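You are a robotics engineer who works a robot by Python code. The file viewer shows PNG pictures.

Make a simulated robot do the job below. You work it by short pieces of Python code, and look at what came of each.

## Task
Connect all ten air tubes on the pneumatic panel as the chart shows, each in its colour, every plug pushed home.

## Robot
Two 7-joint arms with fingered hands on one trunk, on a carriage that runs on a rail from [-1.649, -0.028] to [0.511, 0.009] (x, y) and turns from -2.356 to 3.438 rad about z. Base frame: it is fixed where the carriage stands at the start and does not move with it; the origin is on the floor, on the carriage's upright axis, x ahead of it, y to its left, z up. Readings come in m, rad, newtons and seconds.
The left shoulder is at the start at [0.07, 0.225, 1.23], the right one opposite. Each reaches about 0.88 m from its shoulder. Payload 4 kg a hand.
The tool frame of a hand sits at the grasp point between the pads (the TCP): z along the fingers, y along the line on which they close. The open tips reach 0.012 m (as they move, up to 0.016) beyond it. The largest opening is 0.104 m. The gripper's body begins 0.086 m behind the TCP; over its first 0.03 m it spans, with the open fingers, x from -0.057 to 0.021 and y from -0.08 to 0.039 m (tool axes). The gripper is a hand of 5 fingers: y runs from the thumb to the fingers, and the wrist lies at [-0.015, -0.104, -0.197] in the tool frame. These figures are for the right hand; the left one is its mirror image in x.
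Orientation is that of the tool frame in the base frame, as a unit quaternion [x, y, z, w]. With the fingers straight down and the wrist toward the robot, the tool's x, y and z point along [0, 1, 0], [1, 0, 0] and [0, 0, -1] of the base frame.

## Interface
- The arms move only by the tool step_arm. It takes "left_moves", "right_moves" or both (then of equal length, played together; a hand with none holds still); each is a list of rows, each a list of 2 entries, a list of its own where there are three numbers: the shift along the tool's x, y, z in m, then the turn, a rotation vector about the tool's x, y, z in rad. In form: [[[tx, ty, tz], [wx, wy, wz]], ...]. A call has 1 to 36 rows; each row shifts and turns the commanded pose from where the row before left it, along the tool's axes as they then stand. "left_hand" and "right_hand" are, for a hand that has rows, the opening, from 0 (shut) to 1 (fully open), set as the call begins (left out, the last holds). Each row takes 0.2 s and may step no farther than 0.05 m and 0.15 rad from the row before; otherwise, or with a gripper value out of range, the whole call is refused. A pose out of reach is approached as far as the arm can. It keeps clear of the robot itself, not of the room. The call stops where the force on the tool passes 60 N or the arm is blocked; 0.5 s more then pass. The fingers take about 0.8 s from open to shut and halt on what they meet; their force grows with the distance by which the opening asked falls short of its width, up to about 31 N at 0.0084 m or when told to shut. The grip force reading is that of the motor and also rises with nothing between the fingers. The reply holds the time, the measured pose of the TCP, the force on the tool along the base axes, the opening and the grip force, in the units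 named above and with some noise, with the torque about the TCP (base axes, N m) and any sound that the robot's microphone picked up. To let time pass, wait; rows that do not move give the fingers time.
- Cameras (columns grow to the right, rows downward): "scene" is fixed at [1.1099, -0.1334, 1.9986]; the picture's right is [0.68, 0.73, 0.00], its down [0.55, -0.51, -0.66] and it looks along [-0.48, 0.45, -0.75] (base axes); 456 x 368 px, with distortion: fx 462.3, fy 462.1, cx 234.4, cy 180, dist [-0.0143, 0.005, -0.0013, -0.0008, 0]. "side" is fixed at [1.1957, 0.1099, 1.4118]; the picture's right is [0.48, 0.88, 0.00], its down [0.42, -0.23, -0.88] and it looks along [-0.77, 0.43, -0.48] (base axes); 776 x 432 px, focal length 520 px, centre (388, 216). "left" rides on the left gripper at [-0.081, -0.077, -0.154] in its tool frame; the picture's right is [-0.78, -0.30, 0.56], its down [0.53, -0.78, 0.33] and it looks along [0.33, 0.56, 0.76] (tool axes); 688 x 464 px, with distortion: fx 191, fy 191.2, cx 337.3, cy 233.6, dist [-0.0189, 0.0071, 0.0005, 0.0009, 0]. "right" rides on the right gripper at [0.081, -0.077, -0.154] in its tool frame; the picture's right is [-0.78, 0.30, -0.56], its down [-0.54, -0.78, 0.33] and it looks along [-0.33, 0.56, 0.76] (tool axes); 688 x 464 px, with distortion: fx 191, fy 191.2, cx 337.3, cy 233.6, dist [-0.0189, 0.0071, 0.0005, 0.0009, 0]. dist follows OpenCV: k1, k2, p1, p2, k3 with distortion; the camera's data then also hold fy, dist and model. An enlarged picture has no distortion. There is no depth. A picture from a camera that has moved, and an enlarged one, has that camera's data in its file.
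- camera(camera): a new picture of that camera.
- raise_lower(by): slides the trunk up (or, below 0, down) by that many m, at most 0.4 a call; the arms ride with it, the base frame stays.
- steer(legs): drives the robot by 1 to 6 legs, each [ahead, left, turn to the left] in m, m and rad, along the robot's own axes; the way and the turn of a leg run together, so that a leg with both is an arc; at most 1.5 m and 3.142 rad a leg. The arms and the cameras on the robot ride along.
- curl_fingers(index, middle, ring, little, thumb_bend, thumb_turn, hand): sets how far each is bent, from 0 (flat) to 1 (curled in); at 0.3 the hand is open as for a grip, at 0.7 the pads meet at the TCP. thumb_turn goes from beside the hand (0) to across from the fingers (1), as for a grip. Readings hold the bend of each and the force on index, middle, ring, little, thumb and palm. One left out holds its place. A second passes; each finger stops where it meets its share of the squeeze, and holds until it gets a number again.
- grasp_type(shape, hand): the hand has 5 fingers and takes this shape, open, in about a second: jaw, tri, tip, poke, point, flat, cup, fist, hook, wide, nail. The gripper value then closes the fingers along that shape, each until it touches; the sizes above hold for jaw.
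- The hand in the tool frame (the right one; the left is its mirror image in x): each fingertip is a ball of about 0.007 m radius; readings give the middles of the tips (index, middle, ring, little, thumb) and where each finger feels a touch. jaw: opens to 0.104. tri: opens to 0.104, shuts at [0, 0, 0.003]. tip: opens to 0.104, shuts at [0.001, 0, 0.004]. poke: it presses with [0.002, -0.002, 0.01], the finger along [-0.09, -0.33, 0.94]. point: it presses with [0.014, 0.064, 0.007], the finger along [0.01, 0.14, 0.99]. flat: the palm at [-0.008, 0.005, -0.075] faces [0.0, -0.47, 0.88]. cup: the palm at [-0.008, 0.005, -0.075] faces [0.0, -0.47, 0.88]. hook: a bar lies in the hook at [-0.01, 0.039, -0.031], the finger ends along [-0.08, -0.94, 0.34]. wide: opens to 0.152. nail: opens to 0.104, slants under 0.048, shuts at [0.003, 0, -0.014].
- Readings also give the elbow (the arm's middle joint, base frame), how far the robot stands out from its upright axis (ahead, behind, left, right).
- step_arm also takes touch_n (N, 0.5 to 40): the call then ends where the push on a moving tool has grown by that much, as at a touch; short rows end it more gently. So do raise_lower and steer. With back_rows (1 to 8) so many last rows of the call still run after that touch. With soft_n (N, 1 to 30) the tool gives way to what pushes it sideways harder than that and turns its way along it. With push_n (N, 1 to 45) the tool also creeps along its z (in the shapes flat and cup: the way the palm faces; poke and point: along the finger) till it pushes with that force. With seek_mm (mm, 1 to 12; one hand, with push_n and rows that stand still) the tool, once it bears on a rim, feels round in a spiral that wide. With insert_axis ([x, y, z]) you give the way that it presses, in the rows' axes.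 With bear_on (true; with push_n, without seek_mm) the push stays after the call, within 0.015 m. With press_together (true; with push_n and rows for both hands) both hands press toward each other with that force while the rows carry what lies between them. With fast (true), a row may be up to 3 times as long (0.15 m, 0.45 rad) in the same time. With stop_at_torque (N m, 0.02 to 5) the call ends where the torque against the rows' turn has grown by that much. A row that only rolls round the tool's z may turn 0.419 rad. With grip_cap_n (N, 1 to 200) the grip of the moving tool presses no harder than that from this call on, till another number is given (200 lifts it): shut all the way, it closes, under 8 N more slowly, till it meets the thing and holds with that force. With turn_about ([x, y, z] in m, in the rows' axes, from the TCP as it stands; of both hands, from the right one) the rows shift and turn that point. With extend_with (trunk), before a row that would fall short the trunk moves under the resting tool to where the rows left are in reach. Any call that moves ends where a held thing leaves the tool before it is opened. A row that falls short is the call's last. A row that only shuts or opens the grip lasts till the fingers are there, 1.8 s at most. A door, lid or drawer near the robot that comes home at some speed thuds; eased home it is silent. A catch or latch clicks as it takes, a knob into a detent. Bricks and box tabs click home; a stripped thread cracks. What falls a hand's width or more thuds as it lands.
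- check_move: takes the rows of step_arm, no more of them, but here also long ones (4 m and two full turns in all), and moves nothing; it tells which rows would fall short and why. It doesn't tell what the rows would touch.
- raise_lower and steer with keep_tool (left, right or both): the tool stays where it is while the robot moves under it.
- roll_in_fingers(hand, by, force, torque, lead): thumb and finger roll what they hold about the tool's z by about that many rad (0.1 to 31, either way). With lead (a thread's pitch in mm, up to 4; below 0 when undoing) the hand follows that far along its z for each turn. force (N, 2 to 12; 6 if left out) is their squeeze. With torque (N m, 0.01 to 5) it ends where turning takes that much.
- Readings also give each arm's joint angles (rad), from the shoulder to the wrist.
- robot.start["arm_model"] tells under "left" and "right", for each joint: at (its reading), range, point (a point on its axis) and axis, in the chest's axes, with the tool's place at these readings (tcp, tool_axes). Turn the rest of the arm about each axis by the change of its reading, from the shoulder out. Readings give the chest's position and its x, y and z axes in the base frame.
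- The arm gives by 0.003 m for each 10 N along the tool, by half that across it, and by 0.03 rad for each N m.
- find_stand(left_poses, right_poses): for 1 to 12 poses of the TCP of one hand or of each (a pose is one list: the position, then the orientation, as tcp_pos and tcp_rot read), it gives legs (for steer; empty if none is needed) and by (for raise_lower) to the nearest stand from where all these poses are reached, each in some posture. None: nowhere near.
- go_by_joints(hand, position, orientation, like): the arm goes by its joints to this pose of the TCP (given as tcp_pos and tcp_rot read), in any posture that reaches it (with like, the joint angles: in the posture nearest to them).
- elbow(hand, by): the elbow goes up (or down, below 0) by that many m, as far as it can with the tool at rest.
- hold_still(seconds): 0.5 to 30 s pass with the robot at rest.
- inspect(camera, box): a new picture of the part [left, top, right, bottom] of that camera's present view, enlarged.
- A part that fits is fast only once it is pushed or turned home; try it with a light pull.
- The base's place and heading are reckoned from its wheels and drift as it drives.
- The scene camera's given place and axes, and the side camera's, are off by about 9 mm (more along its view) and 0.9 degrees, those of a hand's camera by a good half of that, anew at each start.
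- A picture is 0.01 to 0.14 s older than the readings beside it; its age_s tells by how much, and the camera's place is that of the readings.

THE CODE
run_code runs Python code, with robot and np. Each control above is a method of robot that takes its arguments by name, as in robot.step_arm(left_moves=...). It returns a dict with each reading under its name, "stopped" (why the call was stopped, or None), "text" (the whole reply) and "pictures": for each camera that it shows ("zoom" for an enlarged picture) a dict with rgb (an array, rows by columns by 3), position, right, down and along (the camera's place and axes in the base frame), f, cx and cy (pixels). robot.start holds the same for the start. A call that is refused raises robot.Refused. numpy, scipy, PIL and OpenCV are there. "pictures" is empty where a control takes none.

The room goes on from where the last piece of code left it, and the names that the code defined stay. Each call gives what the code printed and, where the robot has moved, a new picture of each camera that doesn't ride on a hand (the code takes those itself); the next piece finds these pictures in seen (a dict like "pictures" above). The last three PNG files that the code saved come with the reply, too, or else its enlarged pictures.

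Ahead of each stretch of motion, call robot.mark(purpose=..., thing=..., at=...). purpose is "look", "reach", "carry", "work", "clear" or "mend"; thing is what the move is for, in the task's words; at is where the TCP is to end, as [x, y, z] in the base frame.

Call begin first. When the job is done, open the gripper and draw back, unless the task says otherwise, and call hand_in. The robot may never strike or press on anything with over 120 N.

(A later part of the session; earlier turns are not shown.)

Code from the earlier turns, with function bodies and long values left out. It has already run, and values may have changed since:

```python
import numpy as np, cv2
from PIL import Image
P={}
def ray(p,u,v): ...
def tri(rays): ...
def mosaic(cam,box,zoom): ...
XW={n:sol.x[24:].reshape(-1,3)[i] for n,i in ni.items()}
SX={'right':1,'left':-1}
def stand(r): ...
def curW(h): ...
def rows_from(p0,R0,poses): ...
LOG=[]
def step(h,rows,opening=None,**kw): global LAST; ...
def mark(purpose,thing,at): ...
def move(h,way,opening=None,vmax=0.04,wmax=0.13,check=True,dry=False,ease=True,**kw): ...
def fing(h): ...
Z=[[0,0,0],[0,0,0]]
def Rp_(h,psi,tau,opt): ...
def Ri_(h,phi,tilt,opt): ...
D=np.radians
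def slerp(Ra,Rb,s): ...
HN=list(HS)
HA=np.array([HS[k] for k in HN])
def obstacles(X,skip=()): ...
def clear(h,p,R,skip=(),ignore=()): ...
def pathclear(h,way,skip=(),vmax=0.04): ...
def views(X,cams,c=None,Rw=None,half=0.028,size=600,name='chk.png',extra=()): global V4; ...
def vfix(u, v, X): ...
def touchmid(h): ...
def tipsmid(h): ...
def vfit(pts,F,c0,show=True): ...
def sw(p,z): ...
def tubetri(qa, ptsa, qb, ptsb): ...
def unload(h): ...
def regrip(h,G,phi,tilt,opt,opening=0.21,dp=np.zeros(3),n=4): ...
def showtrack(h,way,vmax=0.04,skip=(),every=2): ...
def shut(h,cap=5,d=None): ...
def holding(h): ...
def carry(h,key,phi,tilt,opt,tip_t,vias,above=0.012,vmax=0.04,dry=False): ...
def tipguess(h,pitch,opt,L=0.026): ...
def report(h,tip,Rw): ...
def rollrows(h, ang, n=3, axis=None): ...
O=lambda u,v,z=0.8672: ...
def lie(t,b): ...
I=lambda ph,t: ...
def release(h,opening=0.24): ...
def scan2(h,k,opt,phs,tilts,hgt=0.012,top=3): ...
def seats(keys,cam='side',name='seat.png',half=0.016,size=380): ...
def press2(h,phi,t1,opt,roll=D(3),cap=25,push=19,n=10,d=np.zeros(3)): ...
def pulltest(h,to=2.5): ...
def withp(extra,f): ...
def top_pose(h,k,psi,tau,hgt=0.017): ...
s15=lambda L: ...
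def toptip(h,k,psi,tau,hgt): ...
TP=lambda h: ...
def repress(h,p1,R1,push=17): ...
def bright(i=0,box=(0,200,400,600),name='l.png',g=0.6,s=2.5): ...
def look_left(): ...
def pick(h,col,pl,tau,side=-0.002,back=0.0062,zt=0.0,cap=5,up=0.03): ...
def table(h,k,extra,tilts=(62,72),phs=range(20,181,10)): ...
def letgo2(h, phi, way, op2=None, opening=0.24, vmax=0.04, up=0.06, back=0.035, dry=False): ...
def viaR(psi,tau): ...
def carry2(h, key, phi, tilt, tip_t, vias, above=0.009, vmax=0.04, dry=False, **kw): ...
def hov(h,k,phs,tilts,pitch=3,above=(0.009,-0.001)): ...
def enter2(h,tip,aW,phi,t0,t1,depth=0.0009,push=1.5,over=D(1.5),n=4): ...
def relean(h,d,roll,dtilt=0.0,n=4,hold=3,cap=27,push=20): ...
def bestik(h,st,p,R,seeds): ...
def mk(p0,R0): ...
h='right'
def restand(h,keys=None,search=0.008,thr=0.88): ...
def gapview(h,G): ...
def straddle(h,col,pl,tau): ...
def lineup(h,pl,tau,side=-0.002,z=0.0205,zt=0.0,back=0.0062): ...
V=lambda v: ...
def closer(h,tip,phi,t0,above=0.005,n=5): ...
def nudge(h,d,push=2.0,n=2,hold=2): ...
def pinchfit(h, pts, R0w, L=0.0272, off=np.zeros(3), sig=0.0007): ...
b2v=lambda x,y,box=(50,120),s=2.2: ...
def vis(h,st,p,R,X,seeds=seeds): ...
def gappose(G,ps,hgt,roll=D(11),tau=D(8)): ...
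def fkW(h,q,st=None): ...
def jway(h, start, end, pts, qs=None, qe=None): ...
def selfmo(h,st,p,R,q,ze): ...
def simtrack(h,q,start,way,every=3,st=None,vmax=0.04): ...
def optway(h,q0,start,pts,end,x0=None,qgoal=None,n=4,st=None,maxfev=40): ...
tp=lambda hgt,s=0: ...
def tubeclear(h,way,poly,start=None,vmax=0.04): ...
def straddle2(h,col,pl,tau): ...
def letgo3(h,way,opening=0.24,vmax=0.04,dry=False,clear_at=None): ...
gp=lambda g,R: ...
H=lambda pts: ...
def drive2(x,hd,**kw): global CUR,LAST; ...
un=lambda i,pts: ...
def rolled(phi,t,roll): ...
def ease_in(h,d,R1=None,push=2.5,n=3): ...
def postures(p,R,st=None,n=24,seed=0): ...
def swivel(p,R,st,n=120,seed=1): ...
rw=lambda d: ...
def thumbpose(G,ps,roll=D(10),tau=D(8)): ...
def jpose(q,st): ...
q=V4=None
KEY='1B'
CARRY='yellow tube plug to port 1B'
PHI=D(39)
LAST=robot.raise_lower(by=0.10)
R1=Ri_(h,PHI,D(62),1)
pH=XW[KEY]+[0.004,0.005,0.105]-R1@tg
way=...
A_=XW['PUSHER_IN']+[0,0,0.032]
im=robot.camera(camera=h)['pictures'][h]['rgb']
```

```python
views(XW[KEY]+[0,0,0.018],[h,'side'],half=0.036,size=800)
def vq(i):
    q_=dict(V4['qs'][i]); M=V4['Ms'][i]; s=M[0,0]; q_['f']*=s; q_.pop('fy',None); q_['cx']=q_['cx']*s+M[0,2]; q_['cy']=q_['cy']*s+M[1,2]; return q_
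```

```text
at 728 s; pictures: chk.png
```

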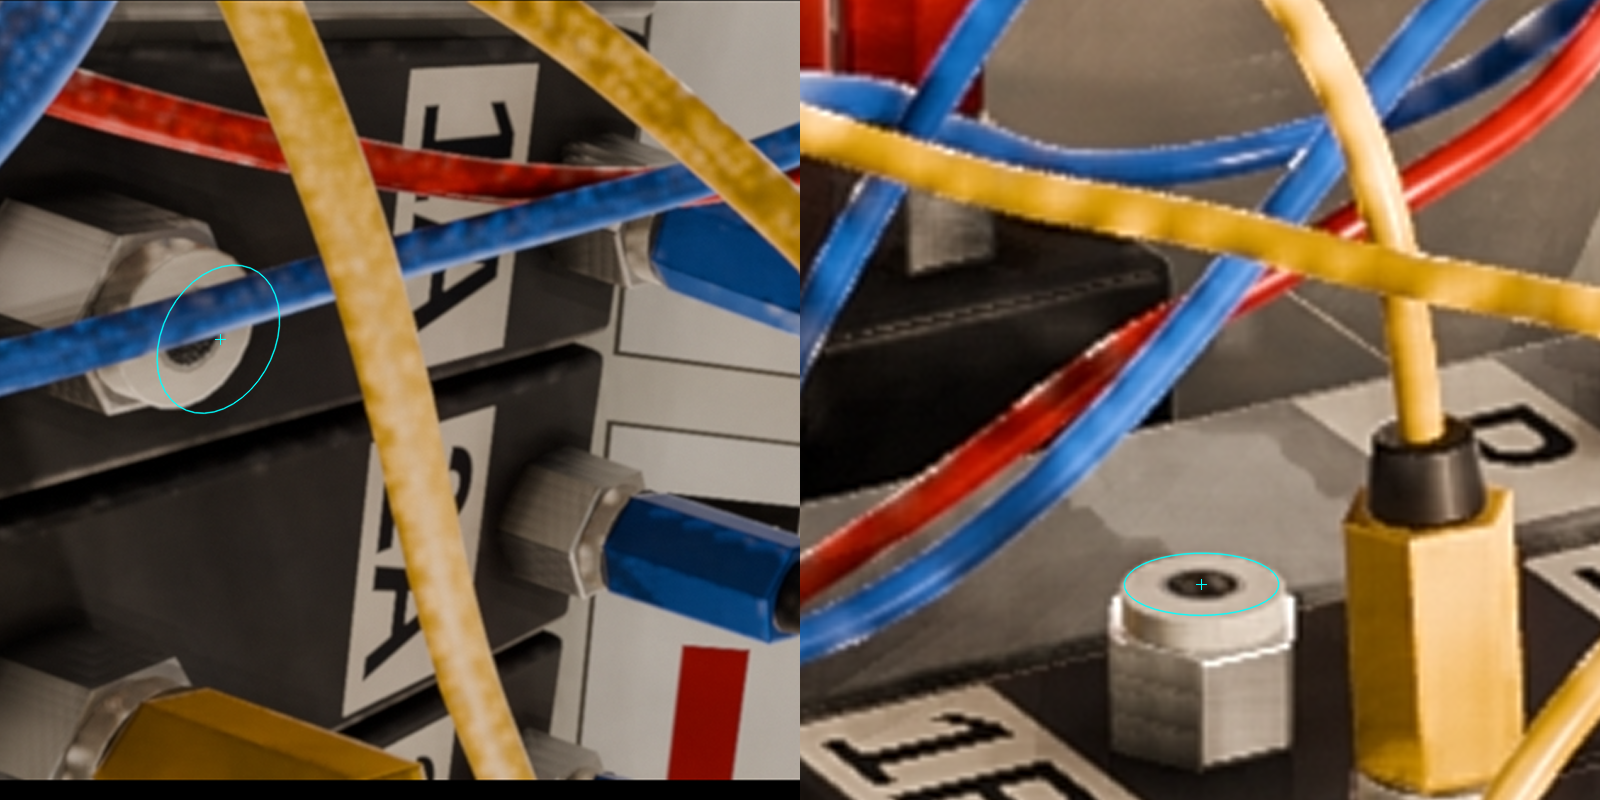

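```python
vfix(193,333,XW[KEY]); qa,qb=vq(0),vq(1)
b3=tubetri(qa,[(5,368),(100,338),(200,310),(300,288),(450,246),(600,200),(780,146)],qb,[(0,640),(100,600),(200,525),(300,425),(400,310),(480,215),(570,100),(660,5)])
r3=tubetri(qa,[(70,95),(200,132),(400,170),(550,185)],qb,[(0,580),(100,510),(200,440),(340,345),(480,275),(620,185),(780,50)])
print(((b3[:,:3]-XW[KEY])*1000).round(0),b3[:,3].round(4)); print(((r3[:,:3]-XW[KEY])*1000).round(0))
print('hand cam',qa['position'])
```

```text
[[ -3. -25.   5.]
 [ -5. -19.   7.]
 [ -7. -12.  10.]
 [ -9.  -5.  14.]
 [-14.   6.  19.]
 [-19.  18.  26.]
 [-26.  35.  34.]] [0.0001 0.0001 0.0001 0.0001 0.0001 0.     0.0001]
[[-23. -18.   3.]
 [-21. -10.   8.]
 [-20.   4.  15.]
 [-19.  19.  20.]]
hand cam [0.1392 0.4753 1.0495]
at 728 s; pictures: none, as the robot has not moved
```

```python
p,R=curW(h); Xt=p+R@tipguess(h,3,1,0.014)
views(Xt,[h,'side'],half=0.026)
bright(0,box=(50,120,600,520),s=2.2,g=0.6)
```

```text
at 728 s; pictures: chk.png, l.png
```

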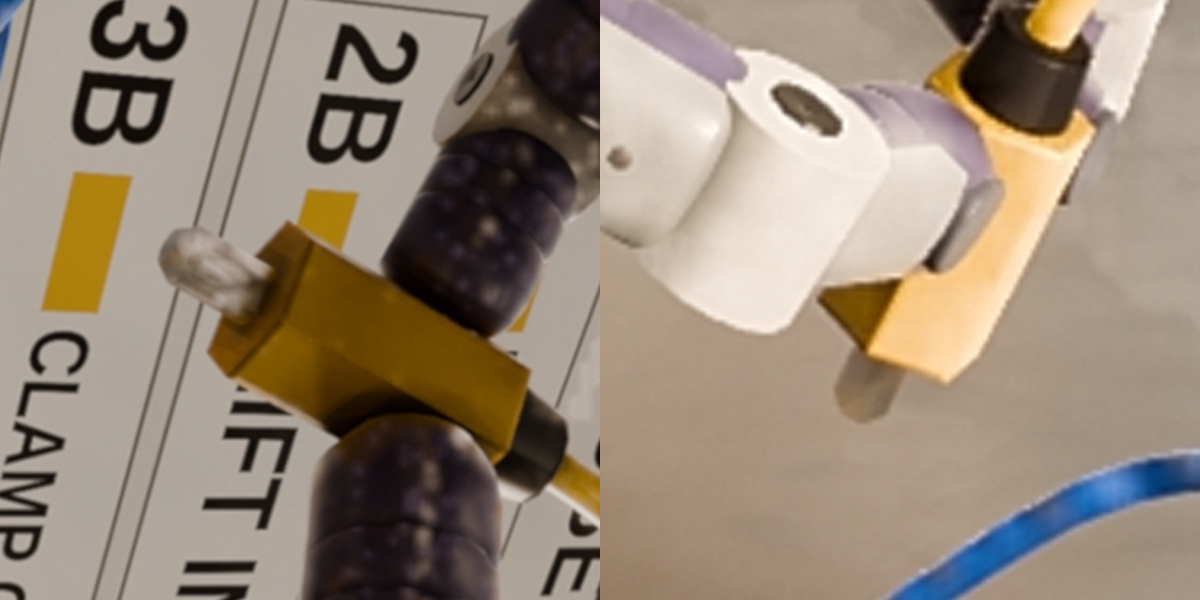

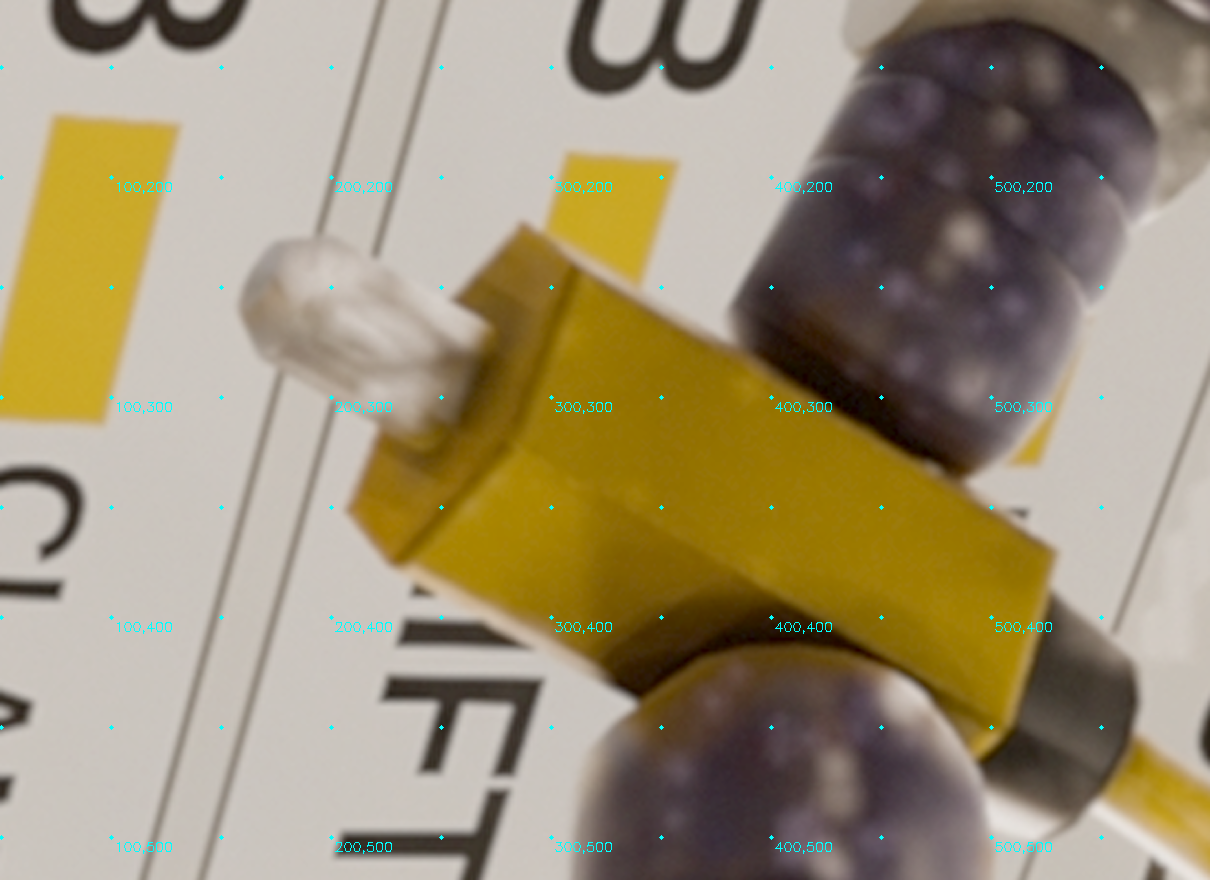

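```python
pts=[('tip',*b2v(260,287)),('tip',858,412)]+[('front',*b2v(*u)) for u in [(522,222),(578,265),(515,442),(398,562),(348,512)]]+[('rear',*b2v(1055,553)),('rear',*b2v(1007,735))]+[('front',948,381),('front',868,353),('front',820,298),('rear',1066,158),('rear',1094,126)]
cW,Rw,tip=vfit(pts,R@Rp_(h,0,D(3),1).T,p+R@tipguess(h,3,1,0.005)); report(h,tip,Rw)
```

```text
res [[0.6, -0.2], [0.0, 1.0], [0.7, -0.1], [0.4, -0.1], [0.1, 0.2], [0.0, 0.5], [0.4, 0.2], [0.9, -0.2], [0.6, -0.1], [0.5, 1.0], [0.0, 1.2], [-0.5, 1.2], [-0.2, 0.4], [0.1, 0.7]]
tip-port [  6.4   3.9 104.3] a [-0.321 -0.273 -0.907] lean 24.9
L 0.0258 pinch off axis [-0.0015 -0.0004  0.0007] a_t [ 0.999 -0.01   0.051] pitch 2.9 corner in tool [-0.01 -1.    0.05]
at 728 s; pictures: chk.png
```

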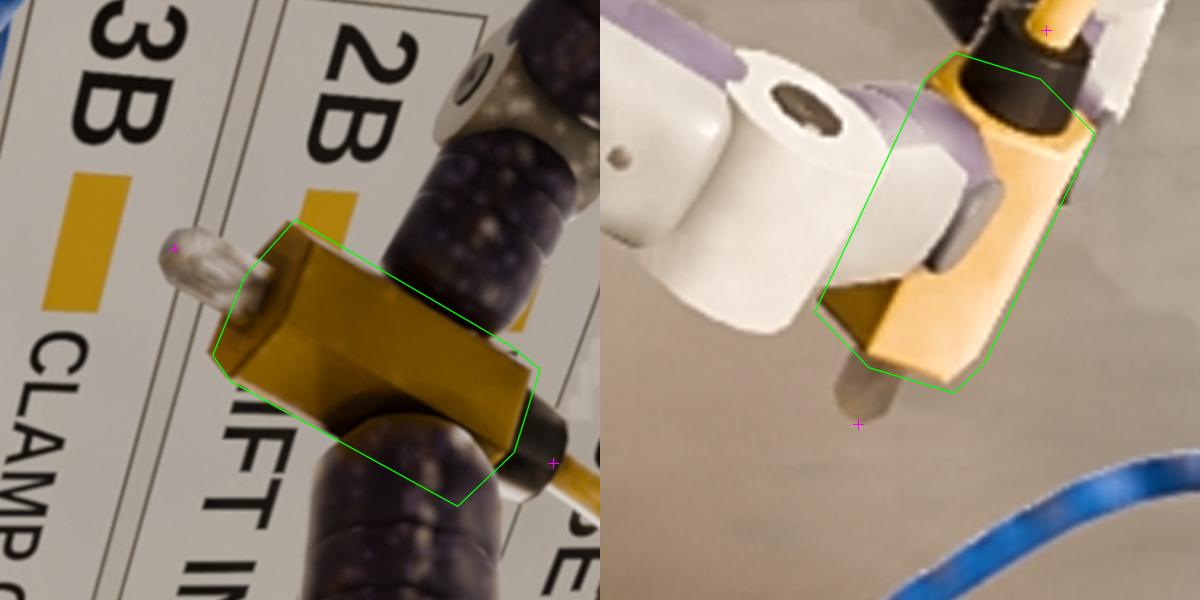

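```python
p0,R0=curW(h); tt=R0.T@(tip-p0); Rt=R0.T@Rw; R1=Ri_(h,PHI,D(64),1); poses=[]
for s in np.linspace(0,1,9)[1:]:
    R=slerp(R0,R1,s); t_=XW[KEY]+np.array([0.0064,0.0039,0.1043])*(1-s)+np.array([0.0035,0.0015,0.011])*s+np.array([0.002,0.003,0])*np.sin(np.pi*s); poses.append((t_-R@tt,R))
print(min(clear(h,p,R,skip=(KEY,)) for p,R in poses))
mark('carry',CARRY,poses[-1][0])
step(h,rows_from(p0,R0,poses),touch_n=6); fing(h); print(holding(h))
views(XW[KEY]+[0,0,0.012],[h,'side'],half=0.026)
P['M']=mosaic('side',(260,110,460,240),4); Image.fromarray(cv2.resize(P['M']['rgb'],None,fx=1.6,fy=1.6,interpolation=cv2.INTER_CUBIC)).save('c1.png')
im=robot.camera(camera=h)['pictures'][h]['rgb']; Image.fromarray(cv2.resize(im,None,fx=1.6,fy=1.6,interpolation=cv2.INTER_CUBIC)).save('c2.png')
```

```text
(0.0139, 't_dist', 'p2B')
t 732.2 stopped None | pos [0.2246, 0.6416, 0.9553] F [-0.9, -0.2, 2.7] T [-0.04, 0.01, 0.0] open 0.0083 grip 8.2
   q [0.963, 0.333, -1.602, 1.272, -0.063, -1.693, 0.745] elbow [0.4521, 0.4649, 1.1827] chest [0.3941, 0.0057, 1.3684] base [0.3969, 0.0069, 2.195]
    ['right_touch: [[0.0022, 0.0071, -0.0118], -, -, -, [0.0022, -0.0081, -0.0131]]', "right joints allow a turn about the tool's z of: [1.047, -1.92]", 'stops so far: 1, the hardest at 72 N']
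   tips [0.0043, 0.0106, -0.0127] [0.0019, -0.0135, -0.0155] ff [7.4, 0.1, 0.1, 0.0, 7.1, 0.1] tipsW [[0.2062, 0.6402, 0.9572], [0.2203, 0.6206, 0.9605]]
True
at 732 s; pictures: scene, side, chk.png, c1.png, c2.png
```

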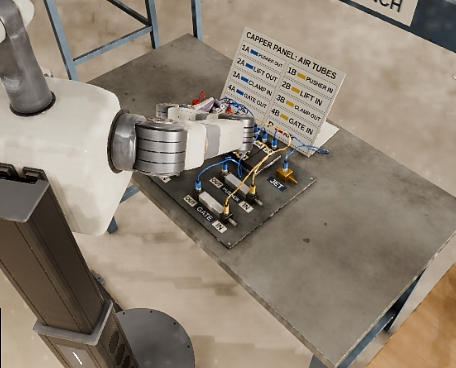

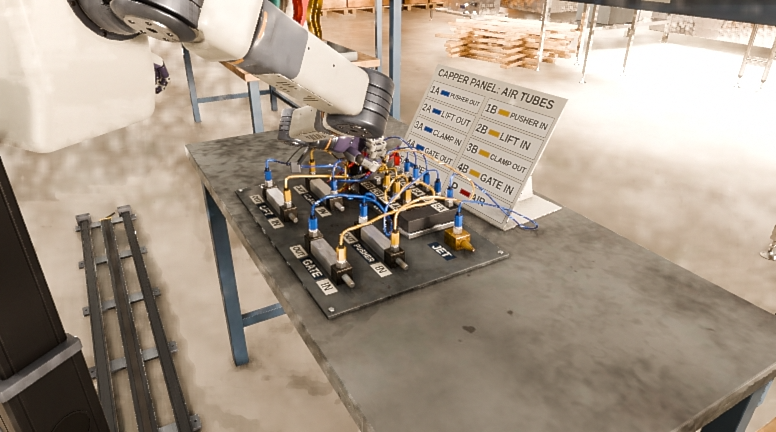

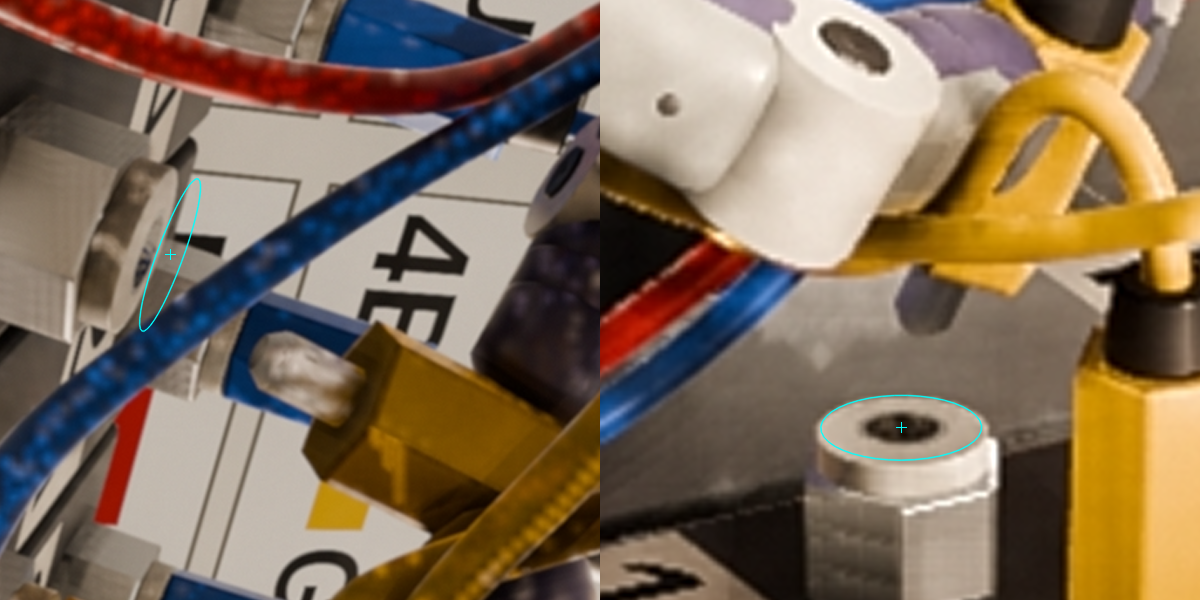

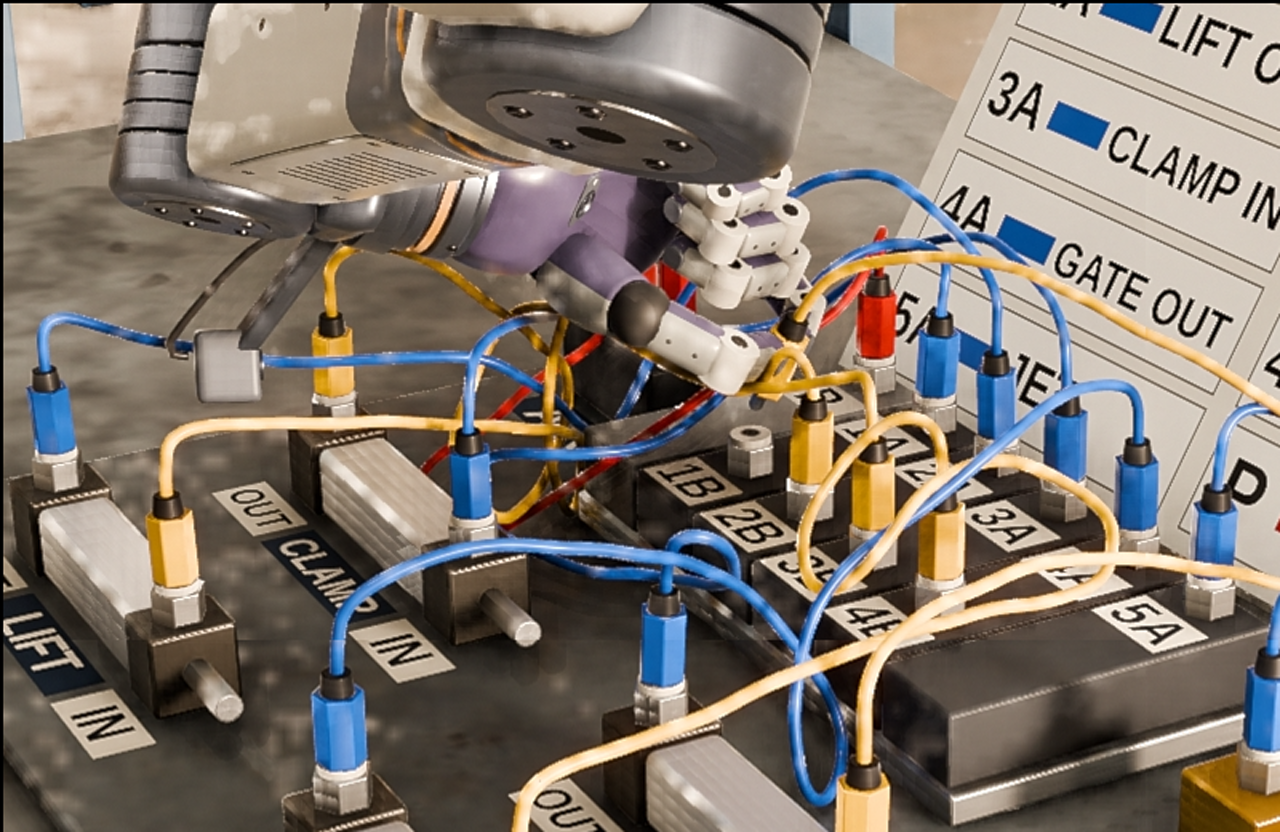

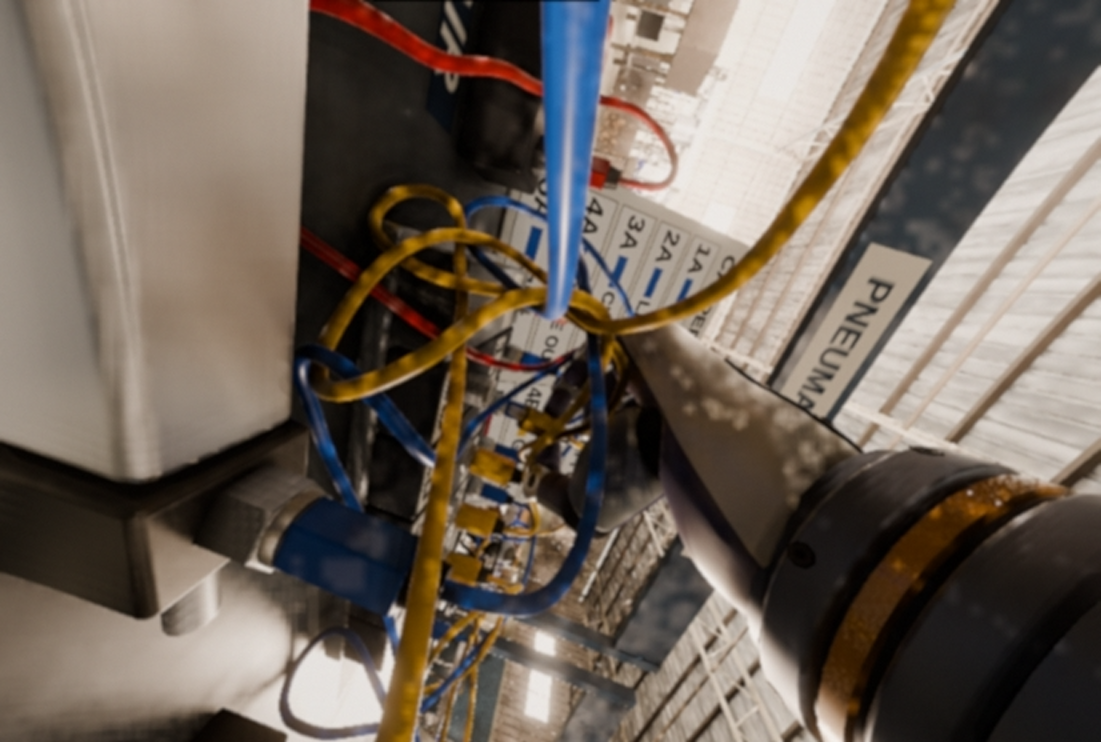

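```python
bright(0,box=(50,120,600,520),s=2.2,g=0.55)
```

```text
at 732 s; pictures: l.png
```

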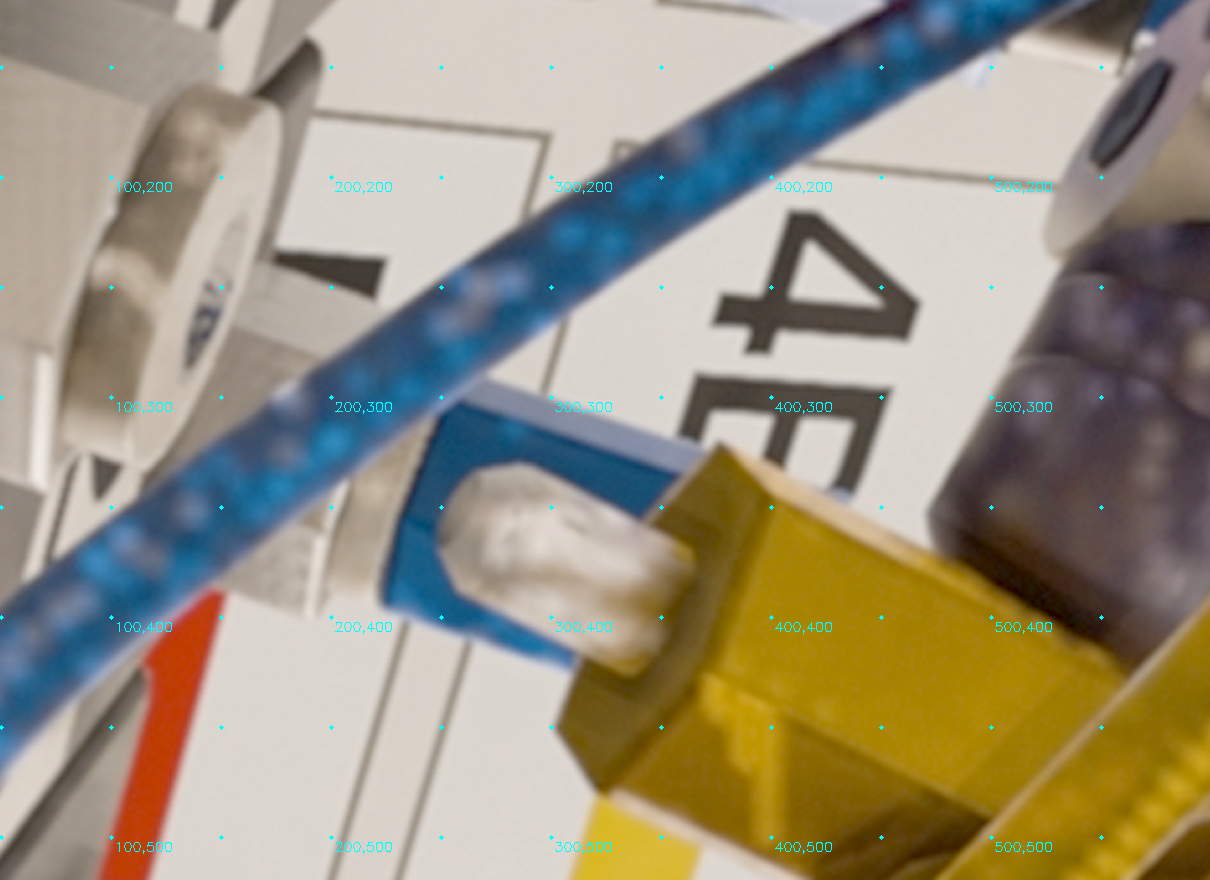

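```python
vfix(*b2v(214,285),XW[KEY]); vfix(902,427,XW[KEY])
p,R=curW(h)
pts=[('tip',*b2v(458,520)),('tip',919,324)]+[('front',*b2v(*u)) for u in [(720,443),(770,495),(703,672),(598,792),(556,730)]]+[('front',1013,296),('front',932,273),('rear',1118,62),('rear',1148,38)]
cW,Rw,tip=vfit(pts,R@Rt,p+R@tt-(R@Rt)[:,0]*0.0212); report(h,tip,Rw)
print(((p+R@touchmid(h)-XW[KEY])*1000).round(1))
print('tip by rays',(tri([ray(vq(0),*b2v(458,520)),ray(vq(1),319,324)])[0]-XW[KEY])*1000)
```

```text
res [[0.1, -0.2], [-0.0, -0.2], [-0.1, -0.1], [-0.1, -0.2], [-0.1, 0.1], [-0.4, 0.3], [-0.4, 0.3], [0.2, -0.3], [-0.3, -0.2], [0.1, 0.2], [0.0, -0.6]]
tip-port [ 5.3 -1.1 12.1] a [-0.277 -0.273 -0.921] lean 22.9
L 0.0252 pinch off axis [-0.0016 -0.0004  0.0006] a_t [ 0.997 -0.04   0.067] pitch 3.9 corner in tool [-0.05 -1.    0.07]
[10.7  5.4 35.9]
tip by rays [ 5.5283 -1.1801 12.1077]
at 732 s; pictures: chk.png
```

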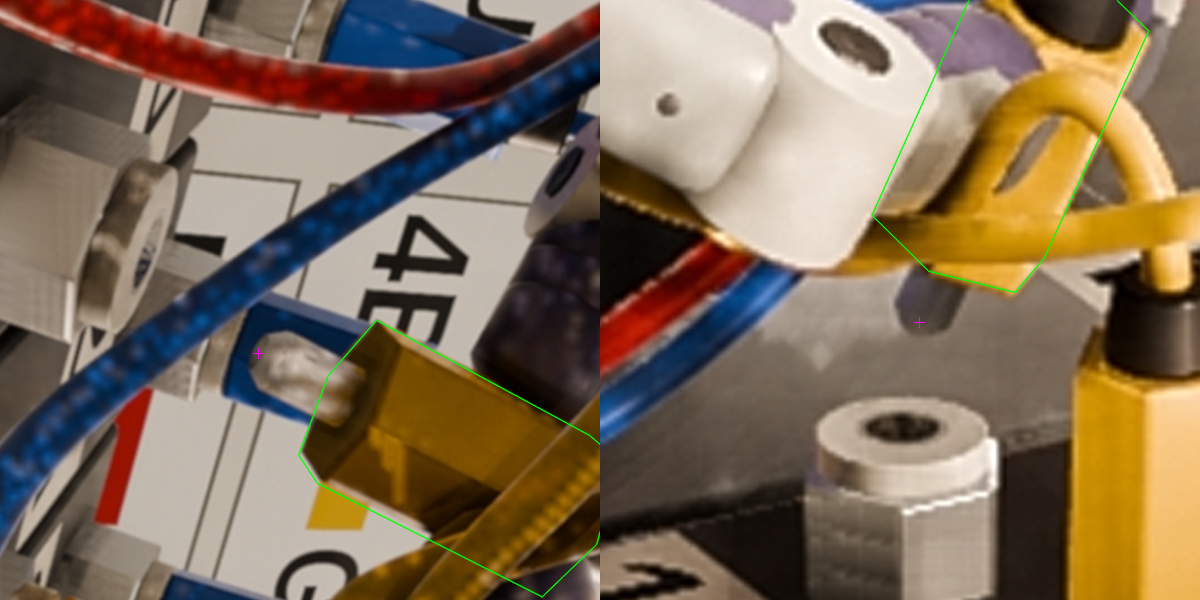

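```python
Rt=curW(h)[1].T@Rw
mark('carry',CARRY,curW(h)[0]+[-0.007,-0.001,-0.009])
tt=closer(h,tip,PHI,D(72),above=0.0003); fing(h)
views(XW[KEY]+[0,0,0.006],[h,'side'],half=0.018)
p,R=curW(h); print(((p+R@touchmid(h)-XW[KEY])*1000).round(1),((p+R@tt-XW[KEY])*1000).round(1),(R@Rt)[:,0])
```

```text
clear (0.0149, 't_tip', 'p2B')
t 733.5 stopped None | pos [0.2184, 0.643, 0.9475] F [1.4, 0.6, 2.0] T [-0.07, 0.04, 0.0] open 0.0083 grip 7.8
   q [0.949, 0.229, -1.663, 1.1, -0.12, -1.714, 0.709] elbow [0.4224, 0.4498, 1.1717] chest [0.3943, 0.0057, 1.3684] base [0.3969, 0.0069, 2.195]
    ['right_touch: [[0.0028, 0.0057, -0.0118], -, -, -, [0.002, -0.0077, -0.0128]]', "right joints allow a turn about the tool's z of: [0.698, -1.745]", 'stops so far: 1, the hardest at 72 N']
   tips [0.0043, 0.0106, -0.0127] [0.0023, -0.0137, -0.015] ff [7.0, 0.0, 0.0, 0.1, 6.8, 0.0] tipsW [[0.1999, 0.6415, 0.9472], [0.214, 0.6217, 0.9499]]
[ 4.5  6.2 26. ] [1.8 2.4 1.4] [-0.1593 -0.1835 -0.97  ]
at 734 s; pictures: scene, side, chk.png
```

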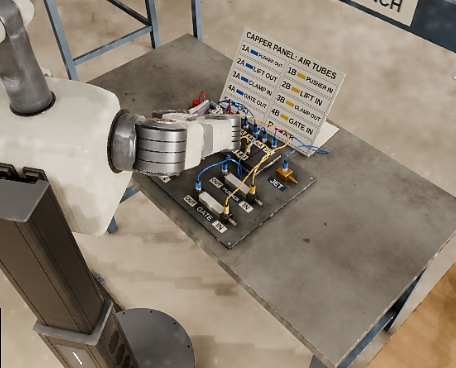

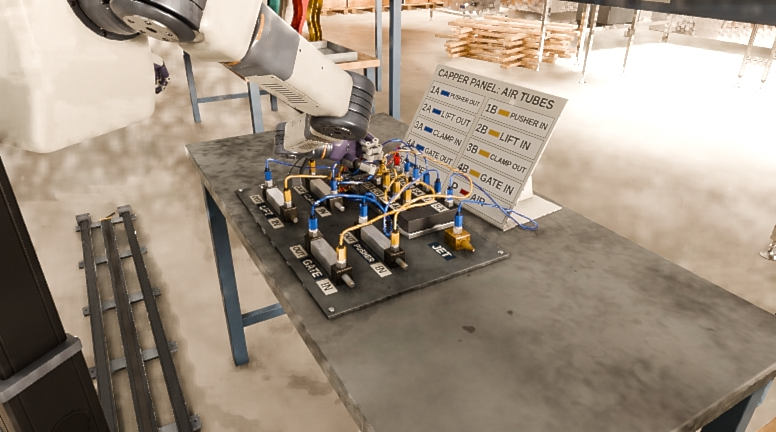

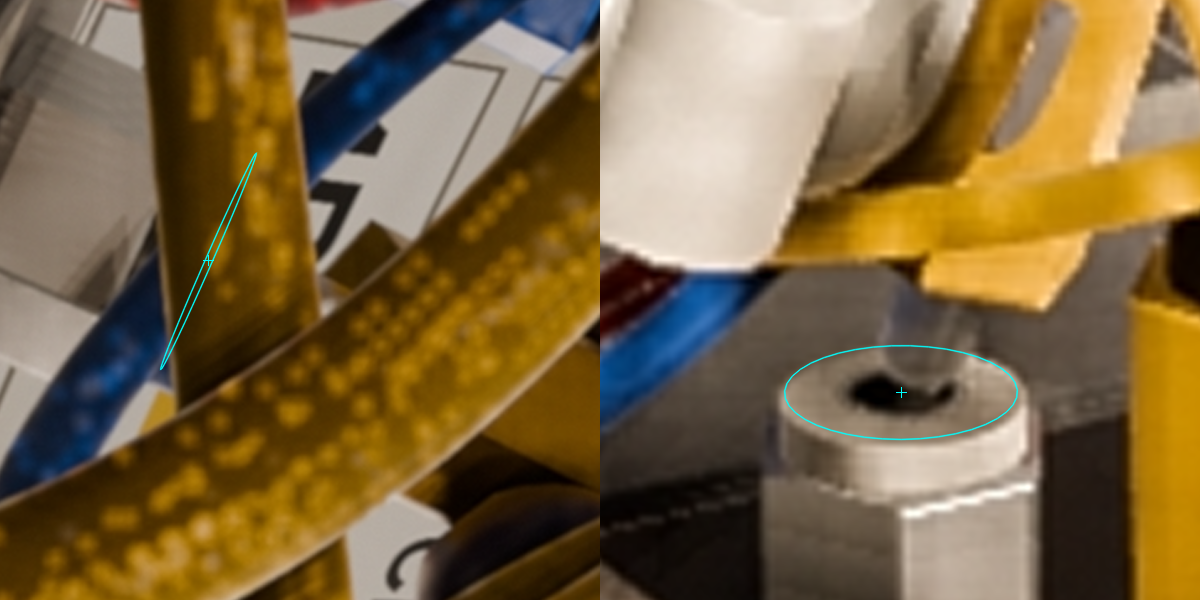

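```python
def tipfk(r):
    p,R=jpose(np.array(r[h+'_joint angles']),stand(r)); return p+R@tt
print(((tipfk(LOG[-1])-tipfk(LOG[-2]))+tip-XW[KEY])*1000)
rs_=[robot.camera(camera='scene') for _ in range(6)]
print([r.get(h+'_tcp_pos') for r in rs_], LAST[h+'_tcp_pos'])
views(XW[KEY]+[0,0,0.003],['side'],half=0.011,size=800); bright(0,box=(100,100,700,600),s=1.8,g=0.6)
```

```text
[1.274 1.322 1.197]
[None, None, None, None, None, None] [0.2184, 0.643, 0.9475]
at 734 s; pictures: chk.png, l.png
```

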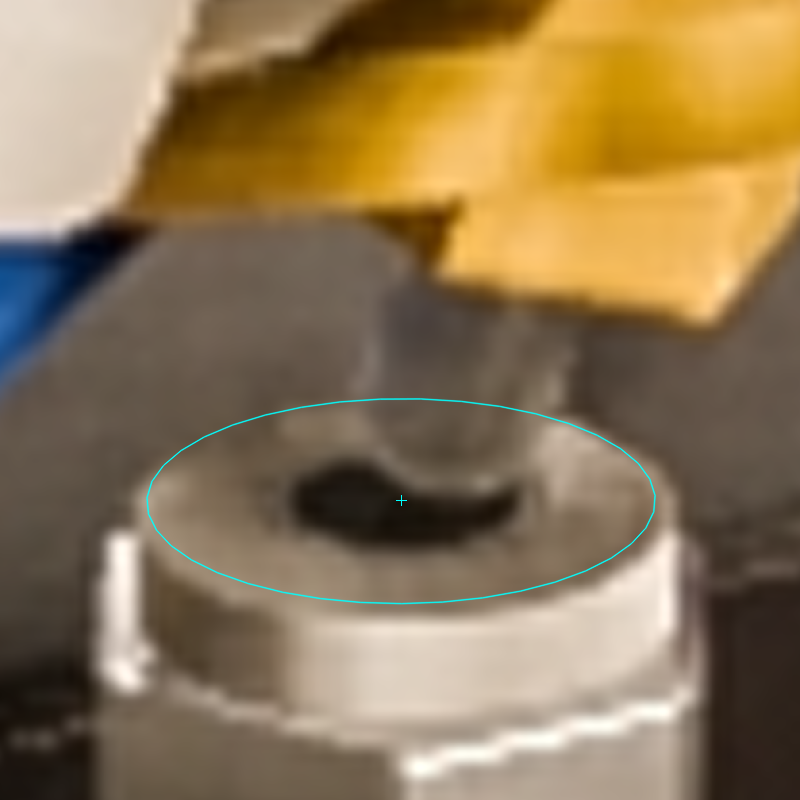

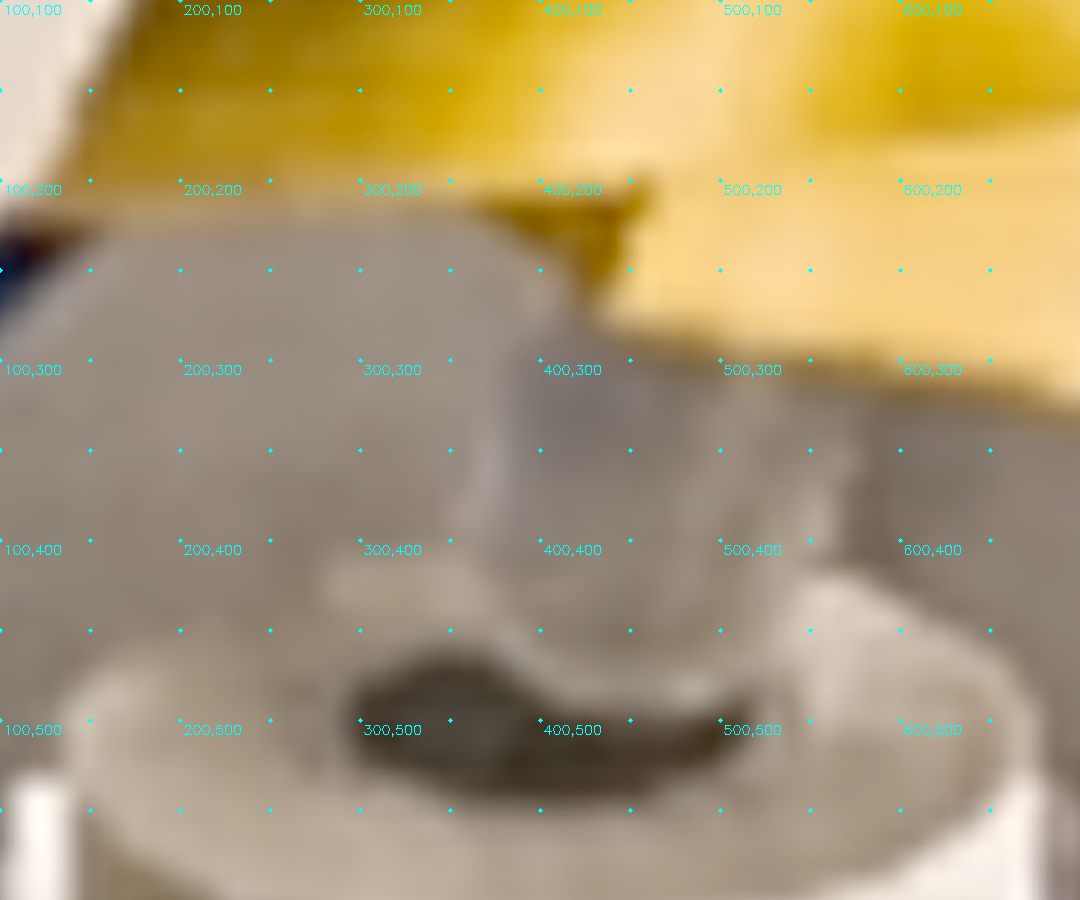

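```python
mark('work','plug into port '+KEY,curW(h)[0]+[-0.005,-0.005,-0.013])
R0=curW(h)[1]
step(h,[rw([-0.0011,-0.0009,-0.0005]),rw([-0.0001,-0.0001,-0.0015]),rw([-0.0002,-0.0002,-0.0015]),Z]); fing(h)
views(XW[KEY]+[0,0,0.006],[h,'side'],half=0.018)
print(((tipfk(LOG[-1])-tipfk(LOG[-3]))+tip-XW[KEY])*1000)
```

```text
t 734.6 stopped None | pos [0.2159, 0.643, 0.9447] F [0.8, 1.4, 5.6] T [-0.08, 0.03, -0.01] open 0.0082 grip 8.7
   q [0.958, 0.216, -1.691, 1.08, -0.098, -1.709, 0.73] elbow [0.4172, 0.4475, 1.1767] chest [0.3955, 0.0054, 1.368] base [0.3969, 0.0069, 2.195]
    ['right_touch: [[0.0028, 0.0056, -0.0133], -, -, -, [0.0011, -0.0088, -0.0128]]', "right joints allow a turn about the tool's z of: [0.698, -1.745]", 'stops so far: 1, the hardest at 72 N']
   tips [0.0043, 0.0106, -0.0127] [0.0012, -0.0133, -0.0153] ff [6.7, 0.1, 0.1, 0.1, 6.4, 0.0] tipsW [[0.1974, 0.6415, 0.9445], [0.2113, 0.622, 0.9482]]
[ 0.61    0.356  -2.5942]
at 735 s; pictures: scene, side, chk.png
```

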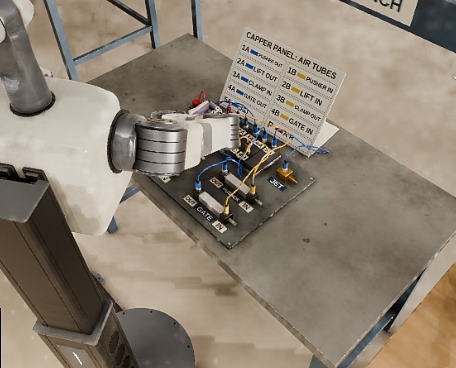

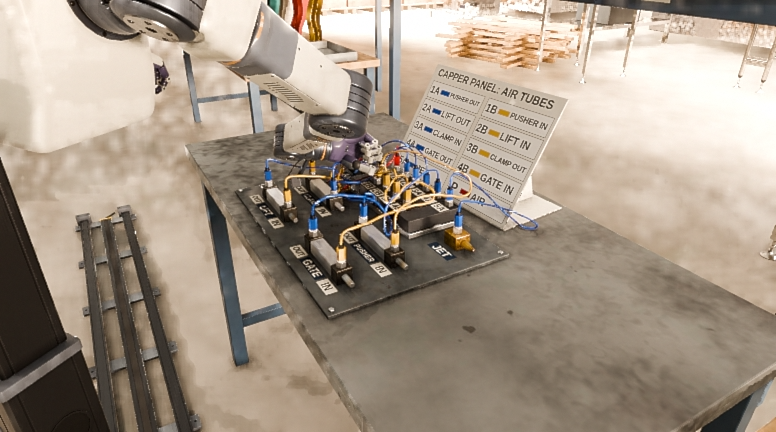

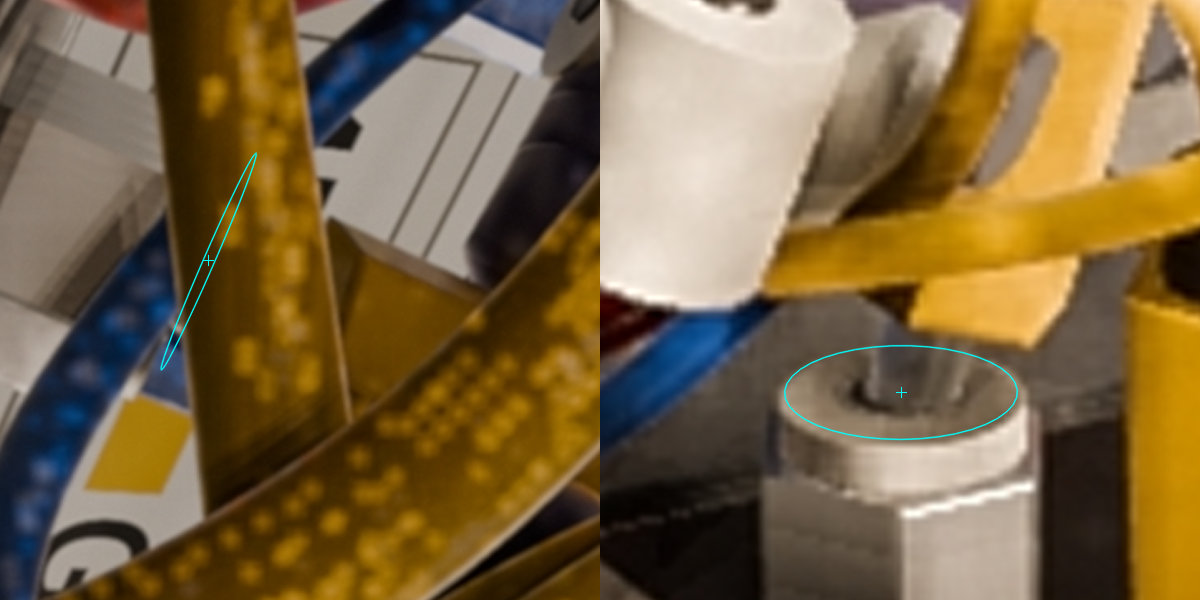

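```python
ease_in(h,[-0.0037,-0.0046,0],push=5.0,n=4)
views(XW[KEY]+[0,0,0.012],[h,'side'],half=0.022)
```

```text
t 735.9 stopped None | pos [0.2119, 0.639, 0.9438] F [2.0, 2.9, 5.8] T [-0.04, 0.03, 0.03] open 0.008 grip 7.9
   q [0.956, 0.204, -1.689, 1.075, -0.101, -1.716, 0.728] elbow [0.4161, 0.4477, 1.1735] chest [0.3958, 0.0055, 1.368] base [0.3969, 0.0069, 2.195]
    ['right_touch: [[0.0027, 0.0057, -0.0109], -, -, -, [0.0018, -0.0075, -0.0118]]', "right joints allow a turn about the tool's z of: [0.698, -1.745]", 'stops so far: 1, the hardest at 72 N']
   tips [0.0043, 0.0106, -0.0127] [0.0012, -0.0133, -0.0153] ff [6.7, 0.0, 0.0, 0.0, 6.7, 0.0] tipsW [[0.1934, 0.6375, 0.9436], [0.2072, 0.618, 0.9474]]
[-1.3  2.9 22.2]
at 736 s; pictures: scene, side, chk.png
```

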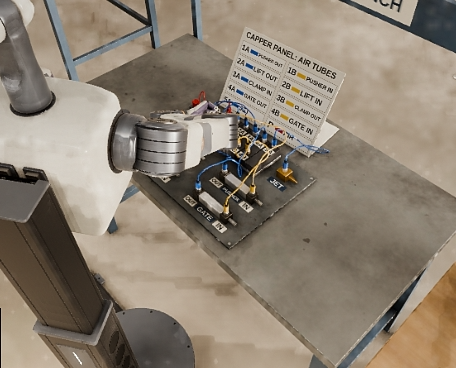

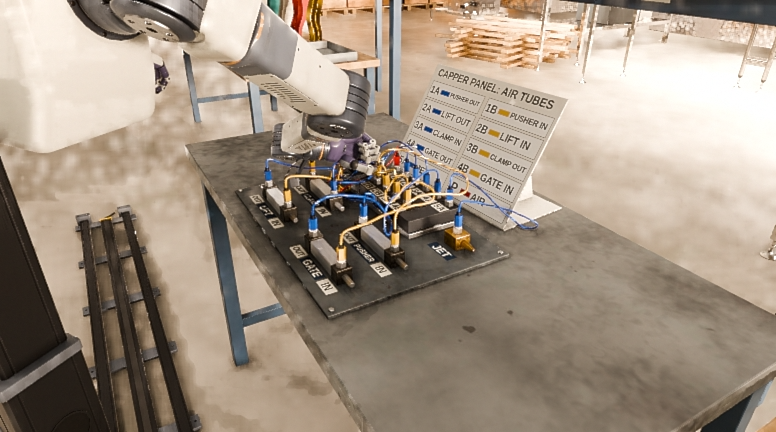

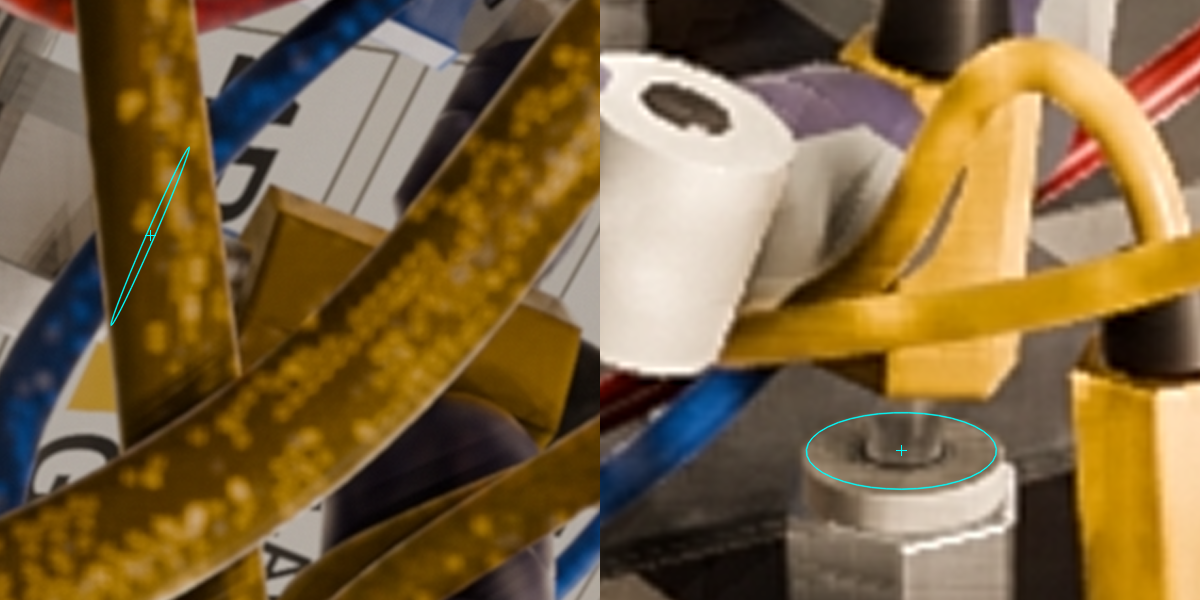

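```python
for ro in (0,3,5):
    R_=rolled(PHI,D(70.5),D(ro)); p_=XW[KEY]+[-0.001,0.001,0.0135]-R_@touchmid(h); X=(HA[:,:3]*[SX[h],1,1])@R_.T+p_
    print(ro,sorted([(round(float((d-HA[:,3]).min())*1000,1),HN[(d-HA[:,3]).argmin()],kk) for kk,d in obstacles(X,(KEY,)).items()])[:5])
ok=press2(h,PHI,D(70.5),1,roll=D(3.5),d=np.array([-0.0005,-0.0017,0]),cap=25,push=21); print(ok,[l for l in LAST['text'].split('\n') if 'heard' in l])
views(XW[KEY]+[0,0,0.008],[h,'side'],half=0.02)
```

```text
0 [(15.8, 'cam', 'LIFT'), (18.9, 'i_dip', 'manifold'), (20.1, 'cam', 'panel'), (22.3, 'flange', 'pCLAMP_IN'), (23.7, 't_tip', 'p2B')]
3 [(15.8, 'cam', 'panel'), (15.9, 'cam', 'LIFT'), (17.1, 't_ip', 'manifold'), (19.1, 'flange', 'pCLAMP_IN'), (23.0, 'cam', 'CLAMP')]
5 [(13.0, 'cam', 'panel'), (15.7, 't_ip', 'manifold'), (16.4, 'cam', 'LIFT'), (17.0, 'flange', 'pCLAMP_IN'), (21.0, 'cam', 'table')]
clear at home (0.0129, 'cam', 'panel')
t 738.3 stopped None | pos [0.2123, 0.6359, 0.9338] F [2.5, 1.4, 19.2] T [-0.18, 0.13, 0.02] open 0.0066 grip 25.4
   q [0.927, 0.195, -1.688, 1.047, -0.147, -1.698, 0.806] elbow [0.4163, 0.4413, 1.1648] chest [0.397, 0.0037, 1.3695] base [0.3969, 0.0069, 2.195]
    ['right_touch: [[0.0011, 0.0063, -0.0091], -, -, -, [0.001, -0.0076, -0.0099]]', "right joints allow a turn about the tool's z of: [0.698, -1.745]", 'heard: snap', 'stops so far: 1, the hardest at 72 N']
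   tips [0.0031, 0.0105, -0.0128] [-0.0017, -0.0122, -0.0148] ff [24.3, 0.0, 0.0, 0.0, 24.7, 0.1] tipsW [[0.1942, 0.6345, 0.9358], [0.2084, 0.6164, 0.9394]]
moved [  0.4  -3.1 -10. ]
True ['heard: snap']
at 738 s; pictures: scene, side, chk.png
```

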